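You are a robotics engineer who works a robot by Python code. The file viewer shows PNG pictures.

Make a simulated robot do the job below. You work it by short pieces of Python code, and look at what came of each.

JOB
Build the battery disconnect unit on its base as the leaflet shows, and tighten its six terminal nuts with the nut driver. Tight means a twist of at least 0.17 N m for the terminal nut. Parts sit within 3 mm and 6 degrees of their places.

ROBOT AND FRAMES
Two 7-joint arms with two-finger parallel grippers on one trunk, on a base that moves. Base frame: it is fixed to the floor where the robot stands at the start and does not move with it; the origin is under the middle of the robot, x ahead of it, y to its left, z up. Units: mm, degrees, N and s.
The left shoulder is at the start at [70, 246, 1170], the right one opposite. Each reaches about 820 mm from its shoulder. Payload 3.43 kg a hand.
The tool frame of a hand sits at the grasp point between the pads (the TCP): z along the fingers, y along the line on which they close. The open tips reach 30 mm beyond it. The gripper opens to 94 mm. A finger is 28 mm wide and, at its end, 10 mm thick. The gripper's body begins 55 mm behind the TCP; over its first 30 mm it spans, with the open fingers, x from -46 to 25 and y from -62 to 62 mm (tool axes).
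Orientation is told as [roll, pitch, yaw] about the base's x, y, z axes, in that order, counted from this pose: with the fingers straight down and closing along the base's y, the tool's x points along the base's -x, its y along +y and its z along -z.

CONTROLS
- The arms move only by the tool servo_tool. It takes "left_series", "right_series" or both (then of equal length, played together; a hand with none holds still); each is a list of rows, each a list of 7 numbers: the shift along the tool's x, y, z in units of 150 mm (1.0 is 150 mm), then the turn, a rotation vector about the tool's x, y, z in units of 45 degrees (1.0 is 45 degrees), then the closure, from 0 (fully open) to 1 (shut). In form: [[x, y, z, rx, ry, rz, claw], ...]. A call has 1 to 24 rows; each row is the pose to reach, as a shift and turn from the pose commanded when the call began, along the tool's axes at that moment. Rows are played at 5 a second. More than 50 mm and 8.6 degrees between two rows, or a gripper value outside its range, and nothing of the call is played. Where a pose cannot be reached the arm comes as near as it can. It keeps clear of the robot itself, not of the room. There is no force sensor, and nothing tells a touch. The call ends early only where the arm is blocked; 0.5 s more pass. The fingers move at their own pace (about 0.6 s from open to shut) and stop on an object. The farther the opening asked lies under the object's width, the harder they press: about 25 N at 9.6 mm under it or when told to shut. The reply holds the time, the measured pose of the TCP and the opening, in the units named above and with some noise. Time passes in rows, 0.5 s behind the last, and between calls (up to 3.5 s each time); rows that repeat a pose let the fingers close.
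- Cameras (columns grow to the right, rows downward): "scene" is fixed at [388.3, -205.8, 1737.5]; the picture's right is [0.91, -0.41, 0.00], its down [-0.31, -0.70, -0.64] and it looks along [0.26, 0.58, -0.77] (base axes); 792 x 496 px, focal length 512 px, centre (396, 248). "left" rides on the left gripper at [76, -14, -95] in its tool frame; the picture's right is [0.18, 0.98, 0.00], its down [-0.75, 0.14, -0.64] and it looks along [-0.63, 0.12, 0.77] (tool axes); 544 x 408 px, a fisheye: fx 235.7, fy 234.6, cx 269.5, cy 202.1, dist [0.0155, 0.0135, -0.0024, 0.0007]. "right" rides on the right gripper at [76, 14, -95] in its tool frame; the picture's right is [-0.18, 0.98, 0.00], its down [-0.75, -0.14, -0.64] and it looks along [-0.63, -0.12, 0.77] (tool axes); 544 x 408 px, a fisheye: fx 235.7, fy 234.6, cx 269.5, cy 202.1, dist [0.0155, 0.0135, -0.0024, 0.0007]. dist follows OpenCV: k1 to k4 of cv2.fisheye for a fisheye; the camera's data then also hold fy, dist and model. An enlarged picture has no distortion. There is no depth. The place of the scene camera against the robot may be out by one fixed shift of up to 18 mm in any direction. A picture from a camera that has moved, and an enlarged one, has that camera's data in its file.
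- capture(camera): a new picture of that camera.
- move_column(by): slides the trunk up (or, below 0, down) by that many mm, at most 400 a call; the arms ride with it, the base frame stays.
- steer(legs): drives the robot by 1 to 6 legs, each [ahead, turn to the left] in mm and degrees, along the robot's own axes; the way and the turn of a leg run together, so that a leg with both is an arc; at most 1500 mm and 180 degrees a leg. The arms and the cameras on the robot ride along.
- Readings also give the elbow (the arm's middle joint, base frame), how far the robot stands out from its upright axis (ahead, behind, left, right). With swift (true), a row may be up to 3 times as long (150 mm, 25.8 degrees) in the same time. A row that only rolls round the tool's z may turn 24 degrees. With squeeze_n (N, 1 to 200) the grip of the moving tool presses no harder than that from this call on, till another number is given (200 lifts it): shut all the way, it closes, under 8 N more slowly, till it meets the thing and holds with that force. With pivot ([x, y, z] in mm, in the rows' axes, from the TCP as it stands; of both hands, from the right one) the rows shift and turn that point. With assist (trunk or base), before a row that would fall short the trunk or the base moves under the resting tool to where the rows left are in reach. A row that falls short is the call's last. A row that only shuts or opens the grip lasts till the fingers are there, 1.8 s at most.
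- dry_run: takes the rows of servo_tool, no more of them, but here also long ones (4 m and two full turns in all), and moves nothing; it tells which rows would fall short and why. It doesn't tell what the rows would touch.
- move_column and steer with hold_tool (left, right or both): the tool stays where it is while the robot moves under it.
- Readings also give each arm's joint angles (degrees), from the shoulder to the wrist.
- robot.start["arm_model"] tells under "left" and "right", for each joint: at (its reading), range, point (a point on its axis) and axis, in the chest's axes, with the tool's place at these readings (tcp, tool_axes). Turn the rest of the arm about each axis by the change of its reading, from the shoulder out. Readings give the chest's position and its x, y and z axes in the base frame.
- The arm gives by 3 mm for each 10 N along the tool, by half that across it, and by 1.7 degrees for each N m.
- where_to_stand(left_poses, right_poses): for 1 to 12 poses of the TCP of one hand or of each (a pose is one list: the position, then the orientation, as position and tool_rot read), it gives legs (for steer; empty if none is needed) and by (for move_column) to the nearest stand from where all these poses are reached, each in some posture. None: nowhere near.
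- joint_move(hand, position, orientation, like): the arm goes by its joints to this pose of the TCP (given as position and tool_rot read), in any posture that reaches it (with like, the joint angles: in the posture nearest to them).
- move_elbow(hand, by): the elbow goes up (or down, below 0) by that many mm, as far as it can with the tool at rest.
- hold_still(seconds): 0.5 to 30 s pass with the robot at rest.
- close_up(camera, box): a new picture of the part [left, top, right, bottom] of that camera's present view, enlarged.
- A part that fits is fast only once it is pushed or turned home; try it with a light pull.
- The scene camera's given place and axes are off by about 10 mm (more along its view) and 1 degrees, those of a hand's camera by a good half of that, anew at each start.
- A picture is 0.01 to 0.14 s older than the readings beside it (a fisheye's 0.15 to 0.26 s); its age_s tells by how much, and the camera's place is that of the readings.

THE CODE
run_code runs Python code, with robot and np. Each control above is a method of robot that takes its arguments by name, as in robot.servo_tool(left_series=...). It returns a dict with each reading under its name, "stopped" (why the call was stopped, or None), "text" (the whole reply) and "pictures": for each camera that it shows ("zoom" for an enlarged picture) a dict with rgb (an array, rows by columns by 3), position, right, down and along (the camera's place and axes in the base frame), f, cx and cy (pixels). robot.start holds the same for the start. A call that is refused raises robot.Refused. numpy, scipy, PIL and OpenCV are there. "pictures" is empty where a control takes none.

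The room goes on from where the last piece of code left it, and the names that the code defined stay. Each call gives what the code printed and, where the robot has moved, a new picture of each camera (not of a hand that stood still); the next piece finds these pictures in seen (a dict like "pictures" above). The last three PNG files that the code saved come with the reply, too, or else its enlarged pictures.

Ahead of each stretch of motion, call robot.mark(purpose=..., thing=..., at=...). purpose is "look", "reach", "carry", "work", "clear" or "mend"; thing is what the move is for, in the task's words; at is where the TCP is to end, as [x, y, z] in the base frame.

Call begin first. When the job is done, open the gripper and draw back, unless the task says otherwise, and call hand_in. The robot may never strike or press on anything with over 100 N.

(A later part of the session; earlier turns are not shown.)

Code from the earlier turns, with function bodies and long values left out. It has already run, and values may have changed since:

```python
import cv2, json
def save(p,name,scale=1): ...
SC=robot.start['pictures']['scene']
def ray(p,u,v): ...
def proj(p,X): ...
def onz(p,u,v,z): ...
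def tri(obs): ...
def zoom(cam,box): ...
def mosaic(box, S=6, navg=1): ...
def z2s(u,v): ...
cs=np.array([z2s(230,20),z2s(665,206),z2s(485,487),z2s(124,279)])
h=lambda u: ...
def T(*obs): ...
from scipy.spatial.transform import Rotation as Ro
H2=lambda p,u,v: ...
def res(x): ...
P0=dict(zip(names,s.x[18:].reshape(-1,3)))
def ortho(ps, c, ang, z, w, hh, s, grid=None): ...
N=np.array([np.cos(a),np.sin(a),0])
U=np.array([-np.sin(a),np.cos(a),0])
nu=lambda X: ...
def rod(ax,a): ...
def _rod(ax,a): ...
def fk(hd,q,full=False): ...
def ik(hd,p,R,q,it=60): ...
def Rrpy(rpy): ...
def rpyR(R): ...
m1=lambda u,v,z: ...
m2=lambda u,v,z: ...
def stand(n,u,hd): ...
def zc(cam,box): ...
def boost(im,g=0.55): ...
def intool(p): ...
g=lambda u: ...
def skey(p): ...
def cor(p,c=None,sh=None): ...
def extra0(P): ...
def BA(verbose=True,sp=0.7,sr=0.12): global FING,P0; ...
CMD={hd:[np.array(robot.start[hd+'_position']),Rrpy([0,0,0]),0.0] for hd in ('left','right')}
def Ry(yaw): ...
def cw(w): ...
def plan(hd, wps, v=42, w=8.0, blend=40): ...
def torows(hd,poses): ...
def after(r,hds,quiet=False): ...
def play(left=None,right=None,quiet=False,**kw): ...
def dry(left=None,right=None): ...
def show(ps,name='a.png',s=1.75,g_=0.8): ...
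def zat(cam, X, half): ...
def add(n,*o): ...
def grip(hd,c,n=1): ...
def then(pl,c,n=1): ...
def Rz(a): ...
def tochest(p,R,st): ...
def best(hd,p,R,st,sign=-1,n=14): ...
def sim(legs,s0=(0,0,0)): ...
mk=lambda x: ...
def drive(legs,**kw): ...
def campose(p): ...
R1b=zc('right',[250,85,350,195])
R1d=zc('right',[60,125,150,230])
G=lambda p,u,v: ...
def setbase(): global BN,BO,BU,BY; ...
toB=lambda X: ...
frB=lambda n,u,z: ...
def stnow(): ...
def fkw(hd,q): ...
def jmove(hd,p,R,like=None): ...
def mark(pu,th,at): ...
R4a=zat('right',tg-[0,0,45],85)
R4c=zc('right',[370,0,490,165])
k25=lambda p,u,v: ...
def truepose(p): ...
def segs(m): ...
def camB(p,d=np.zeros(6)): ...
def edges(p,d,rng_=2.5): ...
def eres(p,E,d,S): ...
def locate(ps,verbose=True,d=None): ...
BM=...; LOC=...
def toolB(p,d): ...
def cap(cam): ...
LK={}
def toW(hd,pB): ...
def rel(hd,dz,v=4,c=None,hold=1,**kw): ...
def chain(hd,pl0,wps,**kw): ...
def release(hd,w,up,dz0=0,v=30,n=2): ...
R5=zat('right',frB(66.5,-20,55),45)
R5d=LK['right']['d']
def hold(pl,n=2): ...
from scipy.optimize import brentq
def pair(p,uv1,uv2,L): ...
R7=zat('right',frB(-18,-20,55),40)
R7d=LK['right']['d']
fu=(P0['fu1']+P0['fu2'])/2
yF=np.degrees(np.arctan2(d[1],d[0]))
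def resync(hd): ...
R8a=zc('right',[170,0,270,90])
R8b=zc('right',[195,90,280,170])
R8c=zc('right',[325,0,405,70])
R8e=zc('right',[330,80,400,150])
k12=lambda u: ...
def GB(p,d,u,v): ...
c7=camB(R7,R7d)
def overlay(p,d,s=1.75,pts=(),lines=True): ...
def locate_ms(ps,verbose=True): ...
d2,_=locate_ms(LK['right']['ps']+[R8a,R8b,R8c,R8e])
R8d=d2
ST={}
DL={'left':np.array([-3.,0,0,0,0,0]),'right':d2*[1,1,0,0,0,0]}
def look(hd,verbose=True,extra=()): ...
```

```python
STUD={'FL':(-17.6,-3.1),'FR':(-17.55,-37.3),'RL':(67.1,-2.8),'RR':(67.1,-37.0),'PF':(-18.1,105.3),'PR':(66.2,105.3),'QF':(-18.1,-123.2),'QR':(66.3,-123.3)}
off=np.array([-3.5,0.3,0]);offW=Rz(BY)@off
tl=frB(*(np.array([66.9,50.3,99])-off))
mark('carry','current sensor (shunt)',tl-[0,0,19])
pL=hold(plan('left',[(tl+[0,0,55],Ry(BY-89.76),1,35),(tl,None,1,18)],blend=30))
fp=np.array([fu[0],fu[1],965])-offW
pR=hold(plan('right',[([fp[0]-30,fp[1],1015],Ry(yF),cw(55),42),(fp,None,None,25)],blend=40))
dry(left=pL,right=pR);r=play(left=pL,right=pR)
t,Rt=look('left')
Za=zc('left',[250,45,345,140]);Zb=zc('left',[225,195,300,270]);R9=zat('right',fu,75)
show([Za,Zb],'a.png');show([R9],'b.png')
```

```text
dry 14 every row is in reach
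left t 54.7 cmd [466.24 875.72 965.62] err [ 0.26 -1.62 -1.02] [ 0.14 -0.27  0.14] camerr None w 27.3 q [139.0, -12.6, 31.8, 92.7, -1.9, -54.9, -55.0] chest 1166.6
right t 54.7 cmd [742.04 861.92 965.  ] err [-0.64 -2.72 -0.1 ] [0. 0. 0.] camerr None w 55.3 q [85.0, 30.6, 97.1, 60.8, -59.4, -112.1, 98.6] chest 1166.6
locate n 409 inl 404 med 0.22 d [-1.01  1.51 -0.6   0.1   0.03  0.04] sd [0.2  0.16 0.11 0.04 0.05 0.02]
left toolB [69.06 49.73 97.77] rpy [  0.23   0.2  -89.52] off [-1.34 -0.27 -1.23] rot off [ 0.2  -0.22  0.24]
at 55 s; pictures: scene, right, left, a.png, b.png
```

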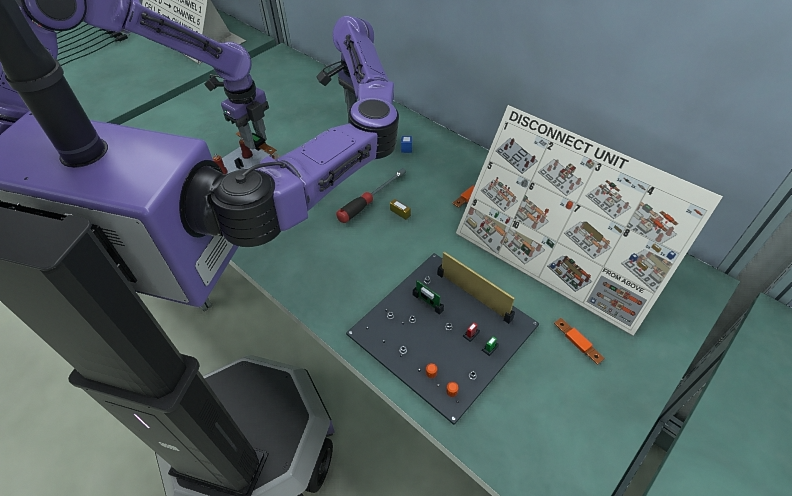

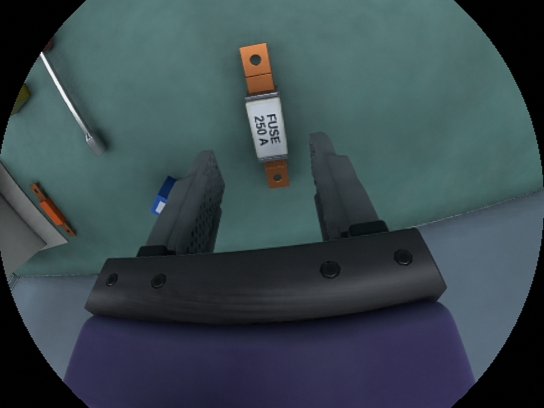

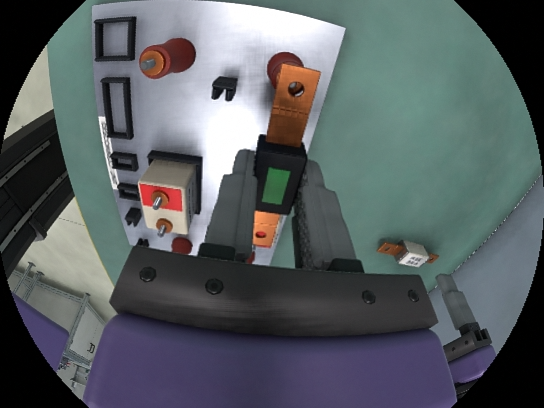

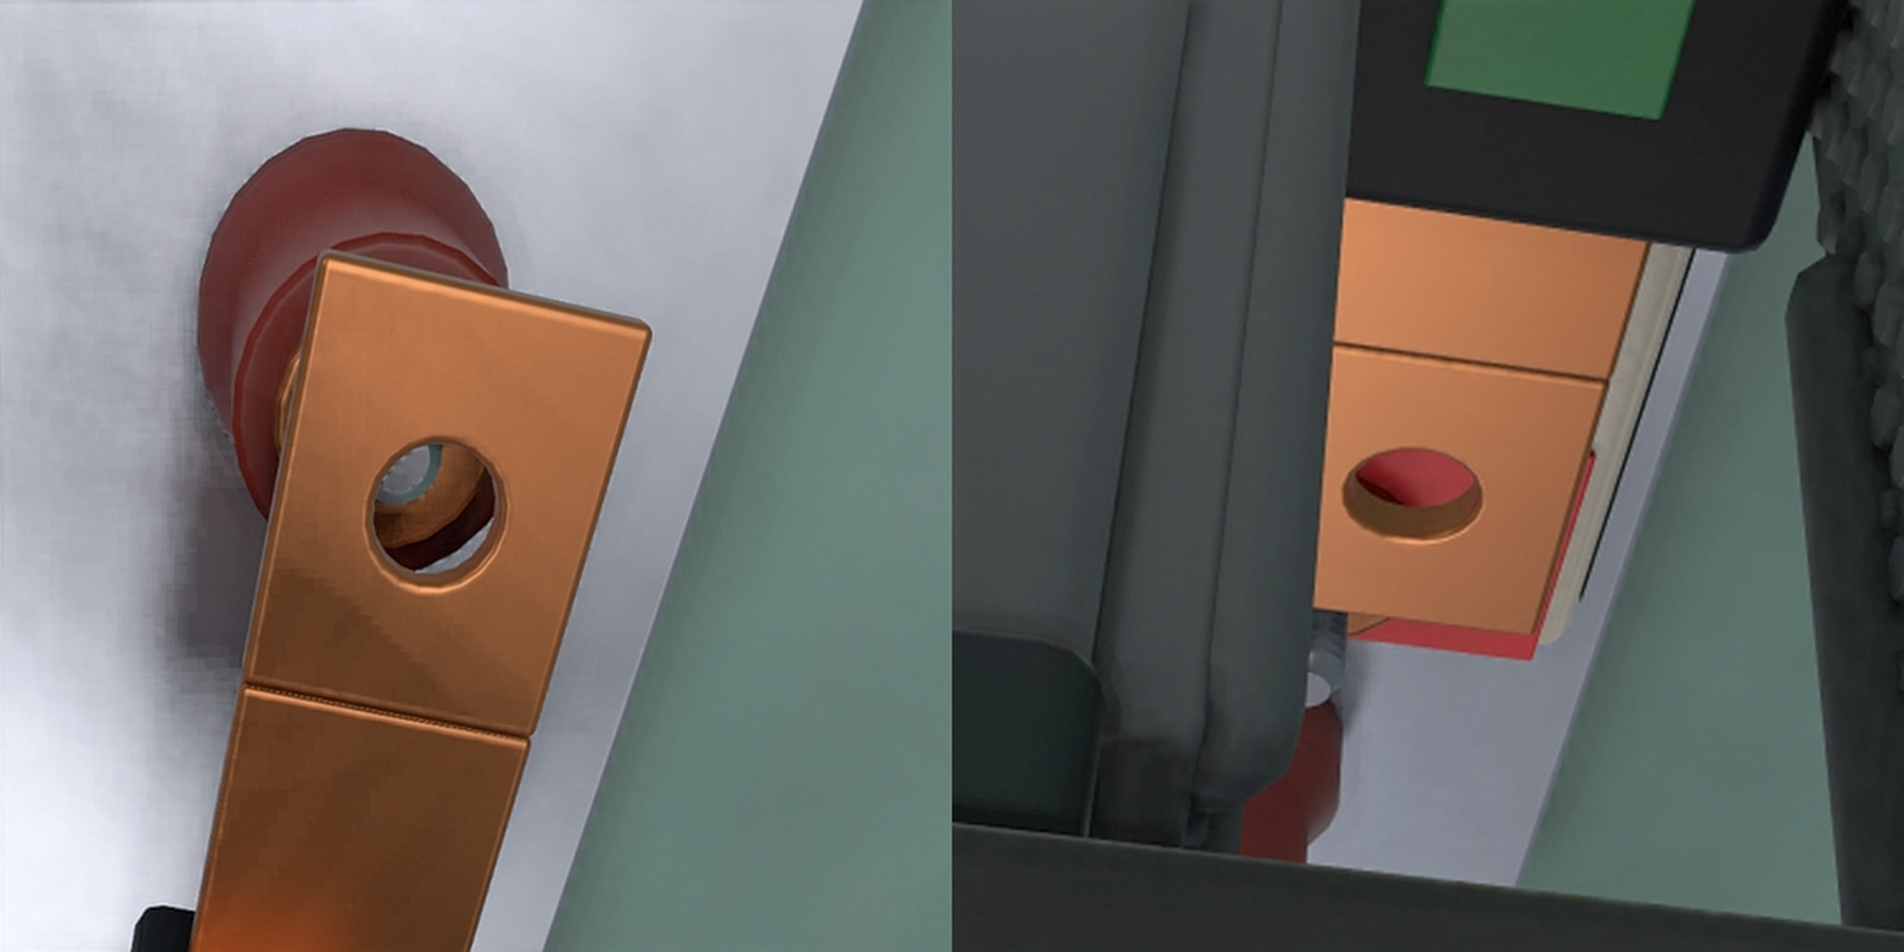

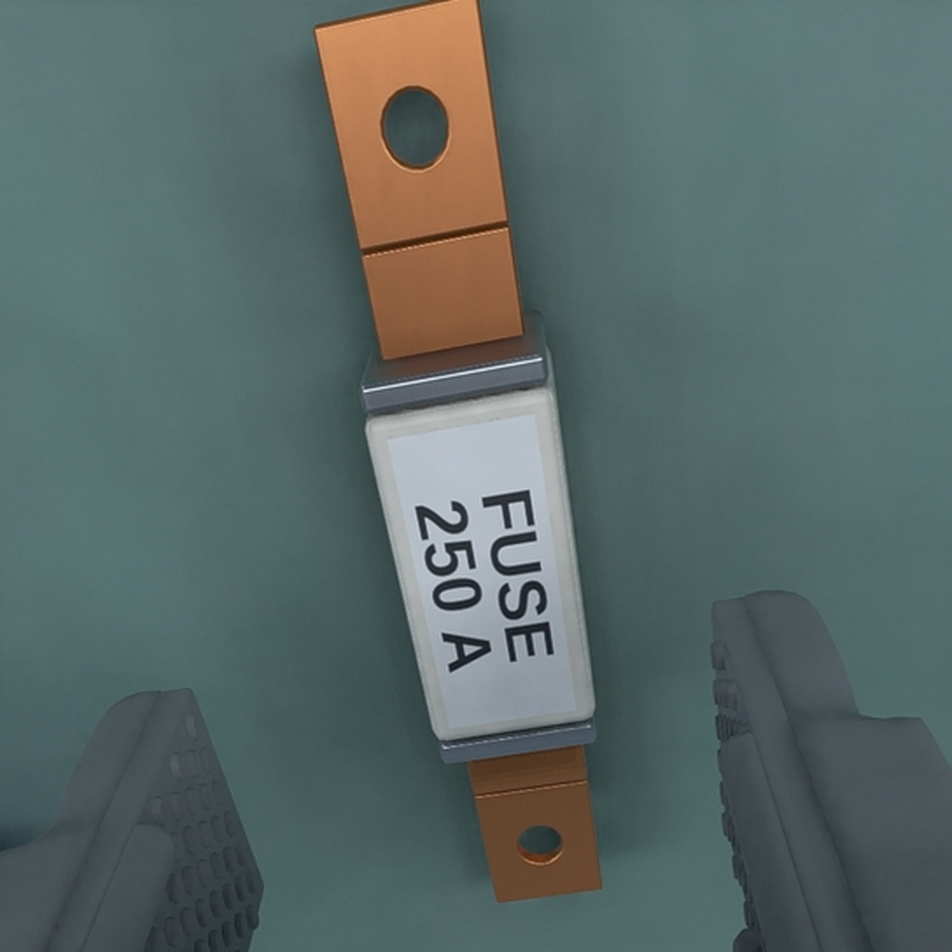

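```python
d=LK['left']['d'];print('stud seen',onz(*GB(Za,d,404,473),61.5))
def pair2(p1,uv1,p2,uv2,L):
    q1,q2=cor(intool(p1)),cor(intool(p2));f=lambda z:np.linalg.norm(onz(q1,*uv1,z)-onz(q2,*uv2,z))-L
    z=brentq(f,-60,160);return onz(q1,*uv1,z),onz(q2,*uv2,z)
gg=lambda u,v:(g(u-952 if u>=952 else u),g(v))
h1,h2=pair2(Za,gg(436,514),Zb,gg(1412,494),108.2);print(h1,h2,'inB',t+Rt@h1,t+Rt@h2)
def align(hd,ph,pt):
    # level tool pose (B frame) that puts the two tool points ph over the two base points pt; returns commanded world pose for a given tool height
    t,Rt=LK[hd]['t'],LK[hd]['R'];a=[t+Rt@x for x in ph];da=a[0]-a[1];db=np.array(pt[0])-np.array(pt[1])
    dy=np.degrees(np.arctan2(db[1],db[0])-np.arctan2(da[1],da[0]));dy=(dy+180)%360-180
    c=Rz(dy)@Rt@((ph[0]+ph[1])/2);xy=(np.array(pt[0])+np.array(pt[1]))/2-c[:2]
    print('align dyaw',round(dy,2),'shift',xy-t[:2]);return xy,Rz(dy)@CMD[hd][1]
xy,Rl=align('left',[h1,h2],[STUD['PR'],STUD['RL']]);zs=54+h1[2];print(zs)
f1,f2=pair2(R9,gg(415,127),R9,gg(540,844),108.2);print('fuse in tool',f1,f2)
Rr=CMD['right'][1];fc=CMD['right'][0]+Rr@((f1+f2)/2);dd=Rr@(f2-f1);yF=np.degrees(np.arctan2(dd[1],dd[0]));print(fc,yF)
```

```text
stud seen [ 67.1  104.64  61.5 ]
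[54.94 -0.45 25.79] [-53.26  -0.13  25.79] inB [ 68.25 104.75  72.16] [69.48 -3.45 71.79]
align dyaw -0.17 shift [-2.21  0.6 ]
79.79475758517523
fuse in tool [54.2   2.08 89.88] [-54.     1.53  89.88]
[741.39 863.61 875.12] 17.604872448720553
at 55 s; pictures: none, as the robot has not moved
```

```python
xy=xy+[0.2,0]
mark('carry','current sensor (shunt)',toW('left',[xy[0],xy[1],zs]))
pL=hold(plan('left',[(toW('left',[xy[0],xy[1],93]),Rl,1,5),(toW('left',[xy[0],xy[1],zs-2]),None,1,5)],blend=2),2)
gp=np.array([fc[0]+0.5,fc[1]+0.3,897.5])
pR=plan('right',[(gp+[0,0,35],Ry(yF),cw(48),25),(gp,None,cw(46),18)])
r=play(left=pL,right=then(pR,1.0,3))
t,Rt=look('left')
Za=zc('left',[250,45,345,140]);Zb=zc('left',[225,195,300,270]);show([Za,Zb],'a.png',1.3)
Ra=zc('right',[205,40,300,135]);Rb=zc('right',[245,190,320,265]);show([Ra,Rb],'b.png')
```

```text
left t 56.4 cmd [464.17 875.35 945.65] err [ 0.93 -1.25  1.25] [ 0.22 -0.22 -0.18] camerr None w 27.3 q [136.9, -13.4, 30.9, 92.7, -3.3, -52.3, -56.0] chest 1168.4
right t 56.4 cmd [741.89 863.91 897.5 ] err [-0.69 -1.61  2.4 ] [-0.16  0.16  0.2 ] camerr None w 25.2 q [79.0, 28.7, 96.2, 57.4, -66.1, -103.5, 93.2] chest 1168.4
locate n 342 inl 340 med 0.16 d [-0.56  0.11 -1.18  0.17  0.13  0.03] sd [0.2  0.16 0.1  0.05 0.05 0.02]
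left toolB [67.34 50.23 79.26] rpy [  0.2    0.28 -90.09] off [-1.05 -0.37  0.24] rot off [ 0.28 -0.2  -0.15]
at 56 s; pictures: scene, right, left, a.png, b.png
```

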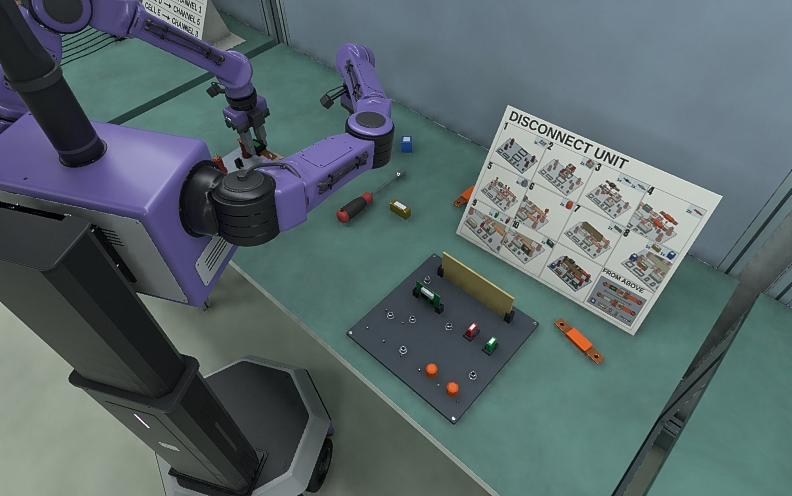

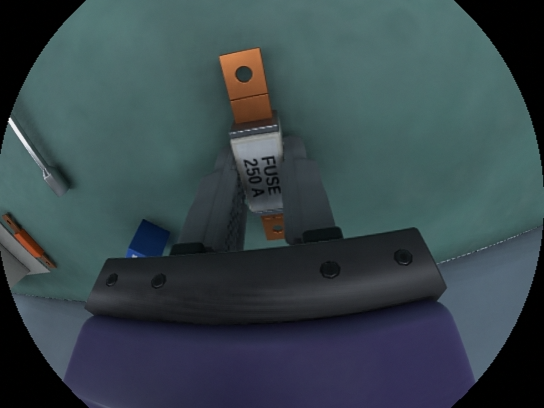

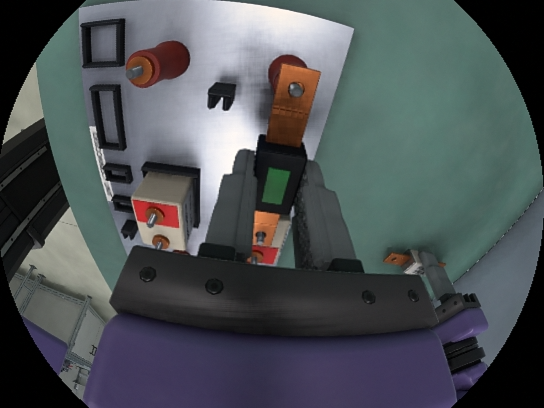

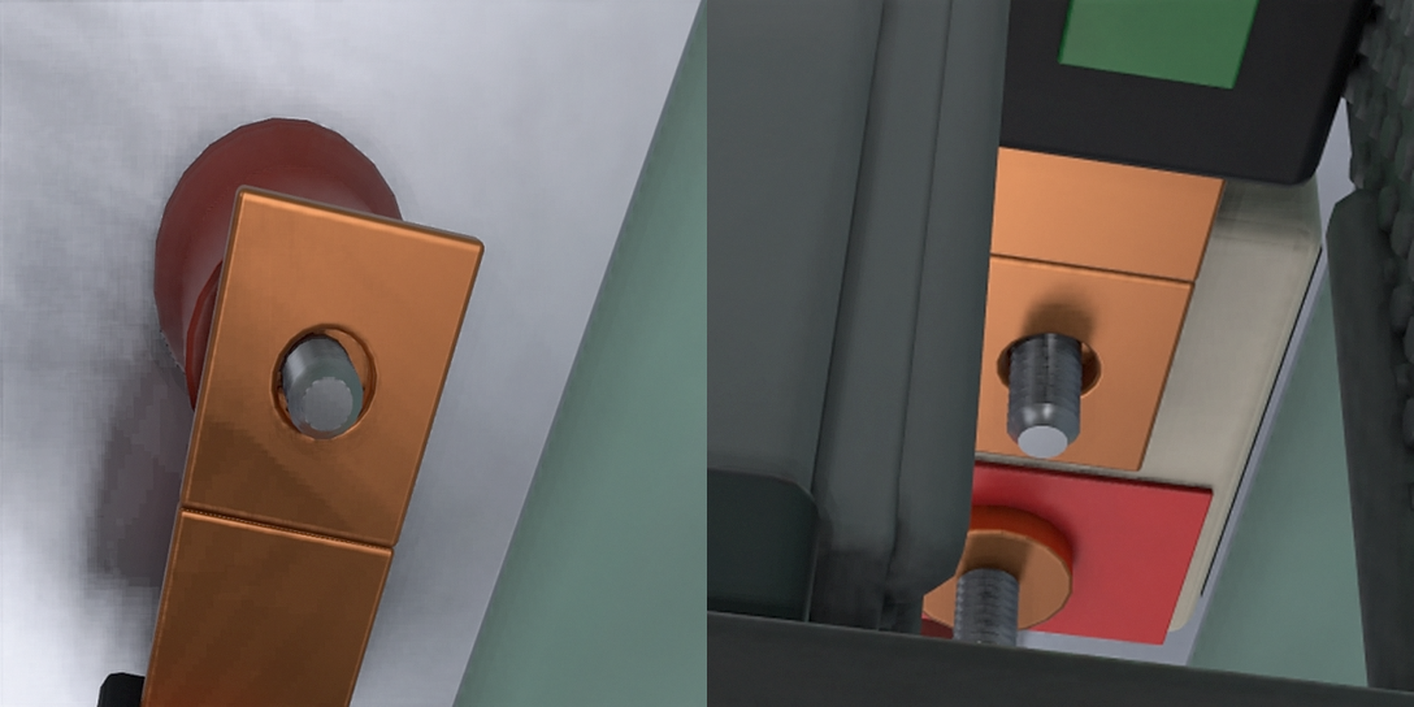

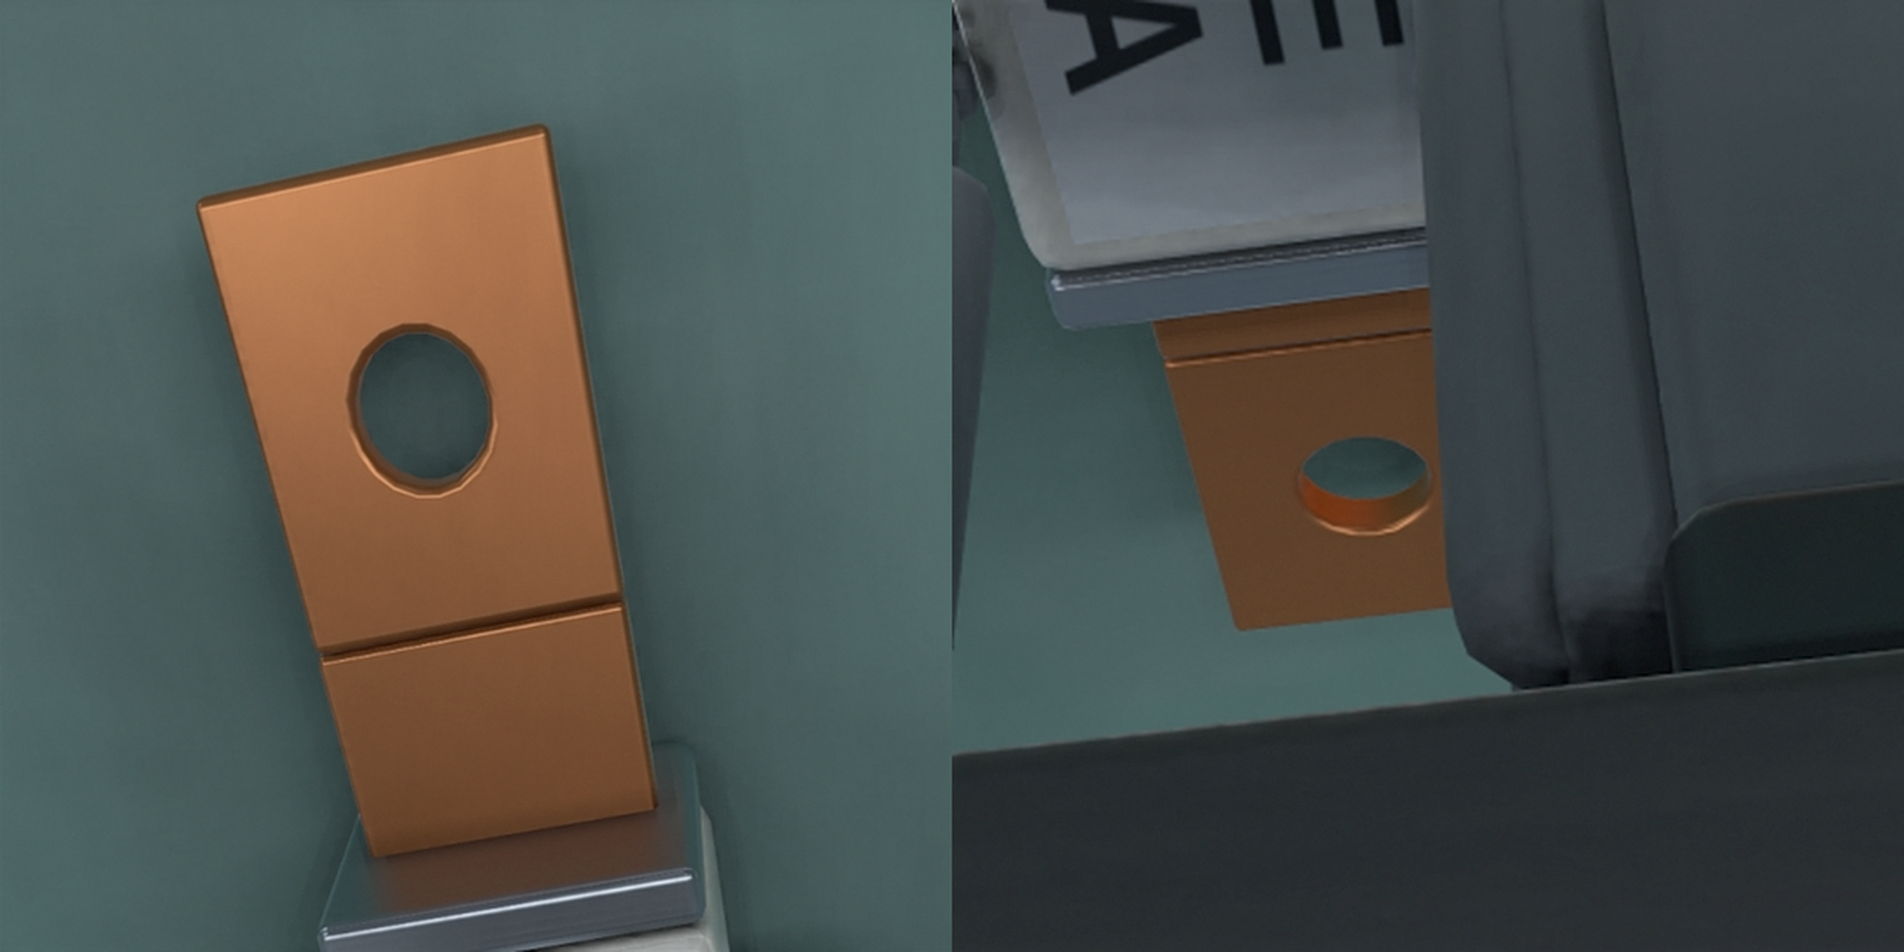

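```python
mark('work','current sensor (shunt)',CMD['left'][0])
r=rel('left',-3.5,hold=1);t,Rt=look('left')
r=rel('left',LK['left']['off'][2]+1.2+2.0,hold=2);t,Rt=look('left')
f1,f2=pair2(Ra,gg(422,411),Rb,gg(1366,486),108.2);print('fuse in tool',f1,f2)
```

```text
left t 57.1 cmd [464.17 875.35 942.15] err [ 0.93 -1.35  4.65] [ 0.27 -0.31 -0.18] camerr None w 27.3 q [136.8, -13.4, 30.9, 92.6, -3.4, -52.2, -56.0] chest 1168.4
locate n 342 inl 340 med 0.16 d [-0.4   0.04 -1.06  0.19  0.2   0.03] sd [0.2  0.16 0.1  0.05 0.05 0.02]
left toolB [67.31 50.22 79.25] rpy [  0.22   0.31 -90.09] off [-1.08 -0.38  3.72] rot off [ 0.31 -0.22 -0.16]
left t 58.4 cmd [464.17 875.35 949.07] err [-0.97 -0.35  0.23] [ 0.09 -0.18 -0.18] camerr None w 27.3 q [137.2, -13.2, 31.1, 92.9, -3.2, -52.5, -55.9] chest 1168.2
locate n 369 inl 366 med 0.2 d [-2.21  1.15  0.57  0.27  0.11 -0.05] sd [0.19 0.16 0.1  0.05 0.05 0.02]
left toolB [66.6  50.22 80.42] rpy [  0.16   0.26 -90.05] off [-1.79 -0.38 -2.03] rot off [ 0.26 -0.16 -0.11]
fuse in tool [53.93  0.2  24.02] [-54.27   0.22  24.02]
at 58 s; pictures: scene
```

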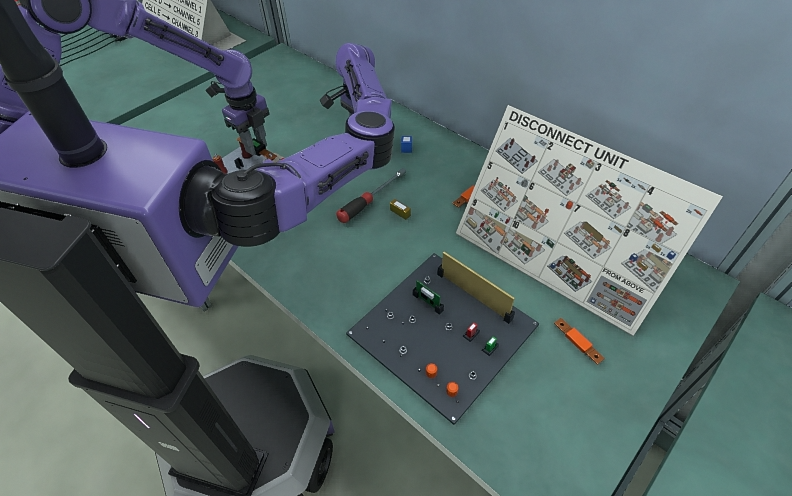

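```python
mark('clear','current sensor (shunt)',frB(50,310,190))
p=CMD['left'][0]-[0,0,4.5];Rl=CMD['left'][1]
pL=[(p+[0,0,1.5],Rl,1),(p,Rl,1),(p,Rl,cw(48)),(p,Rl,cw(48))]
pL=chain('left',pL,[(p+[0,0,70],None,None,30),(frB(50,310,190),None,None,45)],blend=40)
r=play(left=pL)
off=np.array([-1.3,0.0,-0.8])
tg=frB(*(np.array([-17.85,51.1,54+24+19])-off))
mark('carry','main fuse',tg-[0,0,19])
p=CMD['right'][0]
pR=hold(plan('right',[([p[0],p[1],1015],None,1,40),([tg[0],tg[1],1015],Ry(BY+90.25),1,45),(tg,None,1,20)],blend=45));dry(right=pR)
r=play(right=pR)
t,Rt=look('right')
Ra=zc('right',[205,40,300,135]);Rb=zc('right',[245,190,320,265]);show([Ra,Rb],'b.png')
```

```text
left t 62.0 cmd [ 331.52 1099.02 1056.62] err [-2.02 -1.82  0.78] [ 0.   -0.22 -0.18] camerr None w 48.4 q [144.0, 17.1, 17.5, 87.8, -6.4, -73.7, -74.9] chest 1168.3
dry 21 every row is in reach
right t 66.3 cmd [388.01 837.74 964.42] err [-2.01  0.26  1.08] [0.09 0.05 0.03] camerr None w 25.4 q [75.9, 16.5, 100.5, 106.2, -58.0, -124.1, 63.8] chest 1167.9
locate n 467 inl 467 med 0.23 d [-1.33  2.02  1.14 -0.08  0.01  0.06] sd [0.23 0.16 0.05 0.04 0.06 0.02]
right toolB [-19.02  52.19  99.11] rpy [ 0.11  0.15 90.3 ] off [-2.47  1.09  1.31] rot off [-0.15  0.11  0.05]
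at 66 s; pictures: scene, right, left, b.png
```

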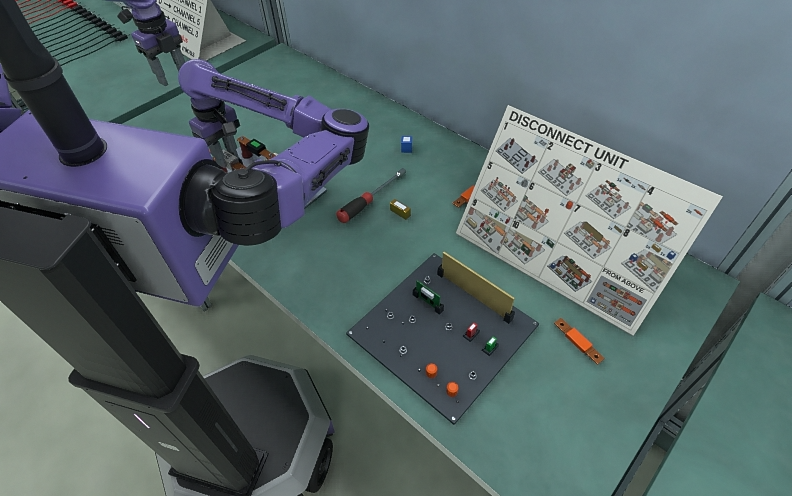

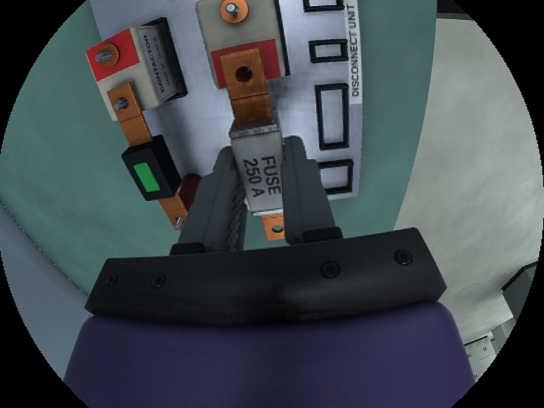

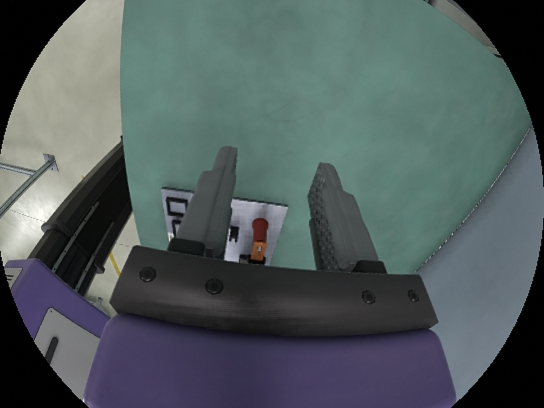

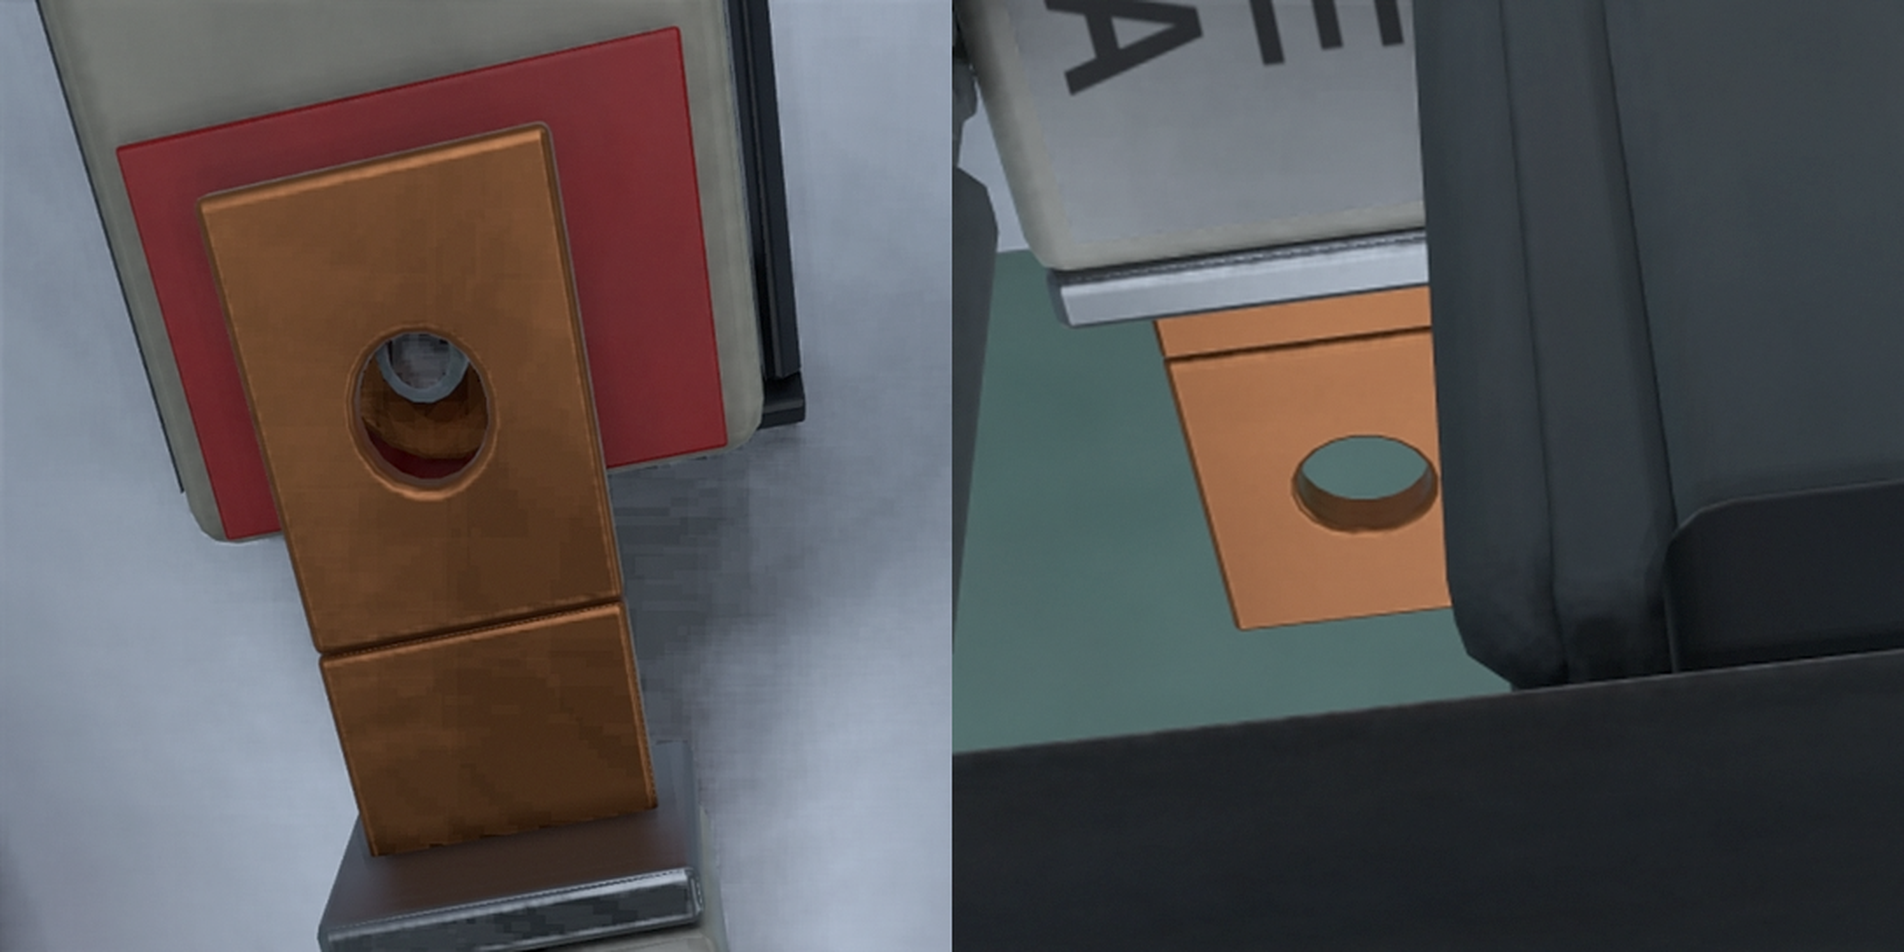

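```python
d=LK['right']['d'];print('stud seen',onz(*GB(Ra,d,423,357),61.2))
xy,Rr=align('right',[f1,f2],[STUD['FL'],STUD['PF']]);zs=53.5+f1[2]
mark('carry','main fuse',toW('right',[xy[0],xy[1],zs]))
pR=hold(plan('right',[(toW('right',[xy[0],xy[1],91]),Rr,1,6),(toW('right',[xy[0],xy[1],zs-2.5]),None,1,5)],blend=2),1)
r=play(right=pR);t,Rt=look('right');print(zs)
Ra=zc('right',[205,40,300,135]);Rb=zc('right',[245,190,320,265]);show([Ra,Rb],'b.png',1.1)
# leaflet's left edge
tlz=None
for z in (1000,1050,1080,1100,1120,1150): print(z,nu(onz(cor(SC),*cs[0],z)))
print('bottom left',nu(onz(cor(SC),*cs[3],860)),'lf',nu(P0['lf']),'bb1',nu(P0['b11']),nu(P0['b12']))
```

```text
stud seen [-17.94  -2.78  61.2 ]
align dyaw -0.05 shift [ 1.43 -1.19]
right t 68.1 cmd [389.82 837.32 940.33] err [-0.92 -1.82  3.87] [ 0.13 -0.04  0.08] camerr None w 25.4 q [73.0, 16.8, 100.2, 105.9, -61.7, -123.2, 62.4] chest 1168.4
locate n 450 inl 450 med 0.21 d [-1.26  1.84 -0.95 -0.04 -0.04  0.09] sd [0.18 0.12 0.05 0.04 0.05 0.02]
right toolB [-18.38  50.4   77.84] rpy [-0.02  0.15 90.27] off [-3.26  0.49  4.13] rot off [-0.15 -0.02  0.07]
77.51980559722352
1000 [1227.23  201.75 1000.  ]
1050 [1163.01  165.6  1050.  ]
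1080 [1124.48  143.92 1080.  ]
1100 [1098.8   129.46 1100.  ]
1120 [1073.11  115.   1120.  ]
1150 [1034.58   93.31 1150.  ]
bottom left [920.01 106.18 860.  ] lf [1109.49  112.92  861.95] bb1 [995.58 158.3  867.05] [1082.12  153.43  867.05]
at 68 s; pictures: scene, right, b.png
```

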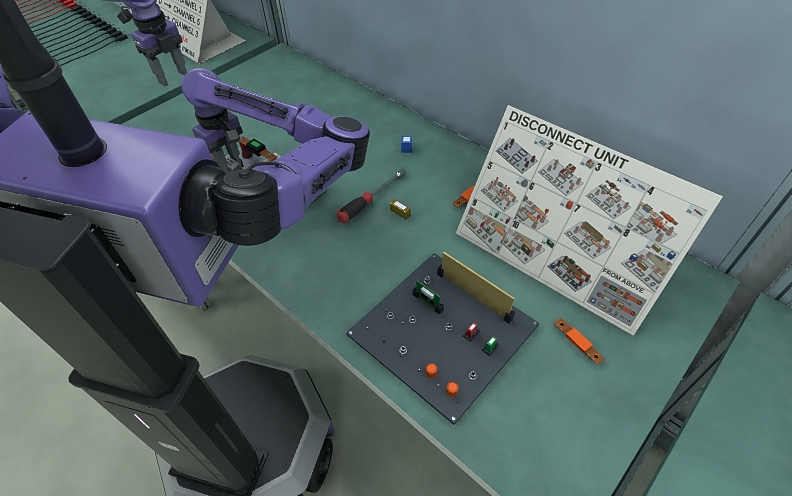

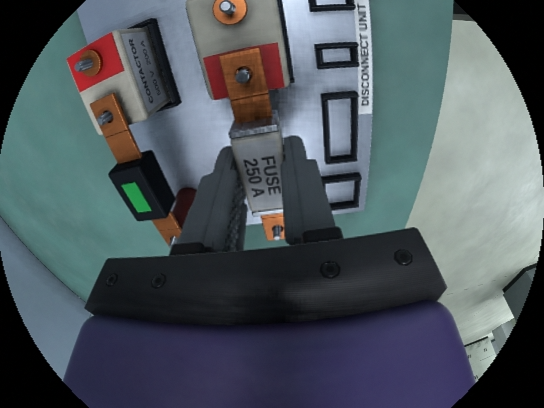

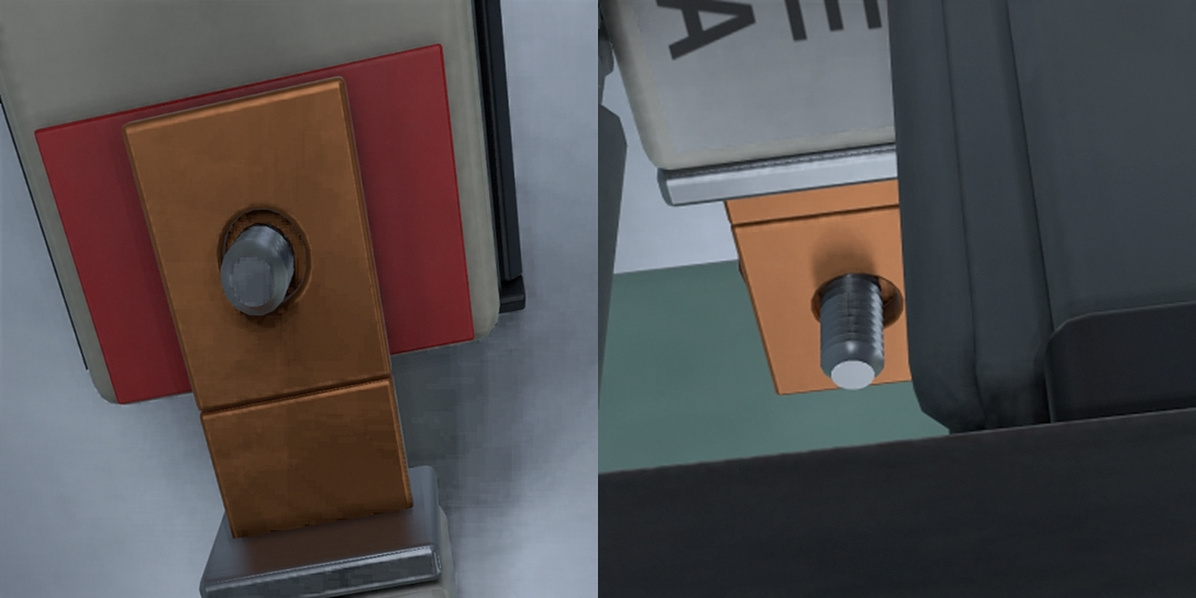

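```python
p=cap('right');q=cor(intool(p))
def onx(q,u,v,x):
    d=ray(q,u,v);return q['position']+d*((x-q['position'][0])/d[0])
for u,v in ((107,258),(417,228),(85,307),(447,289),(88,318),(440,303),(65,375),(470,370)): print((u,v),onx(q,u,v,25),onx(q,u,v,21))
Zs=zc('scene',[165,40,305,200]);Zl=zc('scene',[100,0,230,100])
save(np.hstack([Zs['rgb'],Zl['rgb']]),'a.png',1.2)
# leaflet's left edge from the earlier right-hand view
e1=ray(cor(R1d),*gg(1166,450));e2=ray(cor(R1d),*gg(956,828));n1=np.cross(e1,e2);c1=cor(R1d)['position']
for uv in (cs[0],(cs[0]+cs[3])/2,cs[3]):
    d=ray(cor(SC),*uv);c0=cor(SC)['position'];X=c0+d*((c1-c0)@n1)/(d@n1);print(nu(X))
```

```text
(107, 258) [ 25.   -45.92 -56.72] [ 21.   -51.36 -53.49]
(417, 228) [ 25.    46.67 -57.05] [ 21.    49.39 -53.85]
(85, 307) [ 25.   -45.57 -75.06] [ 21.   -50.99 -73.45]
(447, 289) [ 25.    46.56 -75.53] [ 21.    49.26 -73.96]
(88, 318) [ 25.   -42.27 -78.24] [ 21.  -47.4 -76.9]
(440, 303) [ 25.    43.5  -78.19] [ 21.    45.94 -76.86]
(65, 375) [ 25.   -43.44 -95.52] [ 21.   -48.66 -95.71]
(470, 370) [ 25.    44.83 -93.46] [ 21.    47.39 -93.46]
[1071.04  113.83 1121.61]
[998.53 109.38 999.82]
[917.4  104.4  863.56]
at 68 s; pictures: a.png
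```

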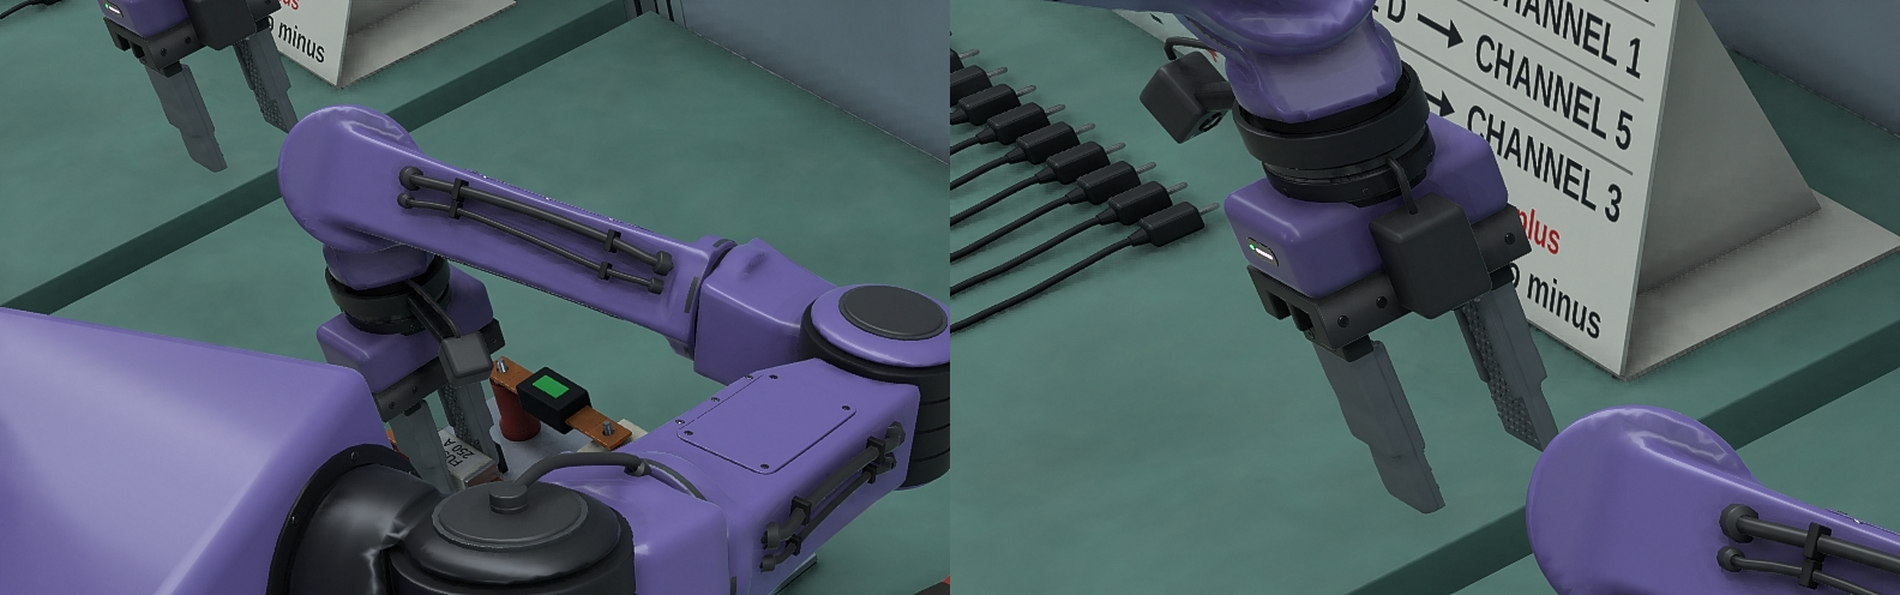

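```python
b1=(P0['b11']+P0['b12'])/2;d=P0['b12']-P0['b11'];yb=np.degrees(np.arctan2(d[1],d[0]));print(b1,yb)
wn=lambda n,u,z:n*N+u*U+np.array([0,0,z])
LE0,LE1=wn(917.4,104.4,862),wn(1071,113.8,1121.6);LR=-np.cross([0,0,1.],LE1-LE0);LR/=np.linalg.norm(LR)
def dleaf(X):
    a=LE1-LE0;L=np.linalg.norm(a);a=a/L;s=np.clip((X-LE0)@a,0,L);t=np.clip((X-LE0)@LR,0,425);return np.linalg.norm(X-(LE0+s[...,None]*a+t[...,None]*LR),axis=-1)
def clear_leaf(p,R,q):
    pc,Rc=tochest(p,R,stnow());q,e=ik('right',pc,Rc,q);pp,RR,ax,pt=fk('right',q,True);Q=Rz(stnow()[2]);pw=fkw('right',q)[2];a6=-Q@ax[5]
    box=np.array([[x,y,z] for x in np.linspace(-25,25,6) for y in (-50,50) for z in np.linspace(-55,-110,8)])
    fl=np.array([[41*np.cos(a),41*np.sin(a),z] for a in np.linspace(0,6.28,24) for z in np.linspace(-110,-170,7)])
    fa=pw[3]+(pw[5]-pw[3])*np.linspace(0,1,20)[:,None]
    return q,dict(body=dleaf(p+box@R.T).min(),flange=dleaf(p+fl@R.T).min(),house=dleaf((pw[5]+a6*40)[None]).min()-45,fore=dleaf(fa).min()-50,a6=np.array([a6@N,a6@U,a6[2]]),elbow=nu(pw[3]))
for roll in (-8,-10,-12):
    Rb1=Rrpy([roll,0,yb])
    for up in (0,50,100):
        q,c=clear_leaf(np.array([b1[0],b1[1],865])-Rb1[:,2]*(30+up),Rb1,[90,45,90,75,-60,-115,90]);print(roll,up,{k:np.round(v,1) for k,v in c.items()})
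print(Rb1[:,2]@U,q)
```

```text
[897.28 546.26 867.05] 19.5787723577128
-8 0 {'body': np.float64(18.4), 'flange': np.float64(30.0), 'house': np.float64(56.6), 'fore': np.float64(20.0), 'a6': array([-0.8,  0.5,  0.4]), 'elbow': array([ 742.9,   43.9, 1145.5])}
-8 50 {'body': np.float64(18.3), 'flange': np.float64(30.6), 'house': np.float64(72.4), 'fore': np.float64(35.2), 'a6': array([-0.8,  0.4,  0.5]), 'elbow': array([ 742.2,   41.9, 1157.9])}
-8 100 {'body': np.float64(21.0), 'flange': np.float64(38.2), 'house': np.float64(96.6), 'fore': np.float64(58.4), 'a6': array([-0.8,  0.3,  0.5]), 'elbow': array([ 744.2,   44.1, 1170. ])}
-10 0 {'body': np.float64(23.2), 'flange': np.float64(35.8), 'house': np.float64(63.0), 'fore': np.float64(25.6), 'a6': array([-0.8,  0.5,  0.4]), 'elbow': array([ 745.6,   47.3, 1145.4])}
-10 50 {'body': np.float64(23.2), 'flange': np.float64(37.3), 'house': np.float64(79.2), 'fore': np.float64(42.4), 'a6': array([-0.8,  0.4,  0.4]), 'elbow': array([ 745.6,   46. , 1158. ])}
-10 100 {'body': np.float64(27.6), 'flange': np.float64(46.4), 'house': np.float64(103.1), 'fore': np.float64(65.2), 'a6': array([-0.8,  0.3,  0.5]), 'elbow': array([ 748.1,   48.9, 1170.6])}
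-12 0 {'body': np.float64(27.7), 'flange': np.float64(41.3), 'house': np.float64(69.5), 'fore': np.float64(31.4), 'a6': array([-0.8,  0.4,  0.4]), 'elbow': array([ 748.4,   50.8, 1145.3])}
-12 50 {'body': np.float64(27.8), 'flange': np.float64(44.0), 'house': np.float64(86.2), 'fore': np.float64(49.6), 'a6': array([-0.8,  0.4,  0.4]), 'elbow': array([ 748.9,   50.3, 1158.1])}
-12 100 {'body': np.float64(34.3), 'flange': np.float64(54.6), 'house': np.float64(109.8), 'fore': np.float64(71.8), 'a6': array([-0.8,  0.3,  0.5]), 'elbow': array([ 752. ,   53.9, 1171.1])}
-0.20758319330323152 [  91.2    69.99   90.     77.94  -57.17 -122.17   79.72]
at 68 s; pictures: none, as the robot has not moved
```

```python
mark('clear','main fuse',CMD['right'][0]+[0,0,60])
r=release('right',46,60,2.5,v=35)
Rb1=Rrpy([-8,0,yb]);offW=Rz(BY)@np.array([-2.5,0.8,0])
gp=np.array([b1[0],b1[1],865])-Rb1[:,2]*30-offW
mark('reach','rear busbar',gp)
pR=hold(plan('right',[(gp-Rb1[:,2]*130+U*25-N*25,Rb1,cw(40),46),(gp-Rb1[:,2]*60,None,None,25)],blend=50));dry(right=pR)
r=play(right=pR)
Z=zat('right',b1,70);Zs=zc('scene',[400,60,560,240]);show([Z],'a.png');save(Zs,'b.png')
```

```text
right t 69.8 cmd [ 389.82  837.32 1002.83] err [-1.42 -0.52  0.47] [ 0.13 -0.04  0.08] camerr None w 46.4 q [82.3, 16.6, 101.5, 106.1, -50.3, -126.0, 65.9] chest 1165.2
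dry 19 every row is in reach
right t 73.6 cmd [895.68 558.46 954.12] err [-0.68 -1.26 -0.62] [0.06 0.13 0.02] camerr None w 40.2 q [80.3, 72.8, 98.3, 77.4, -61.6, -113.7, 72.1] chest 1168.5
at 74 s; pictures: scene, right, a.png, b.png
```

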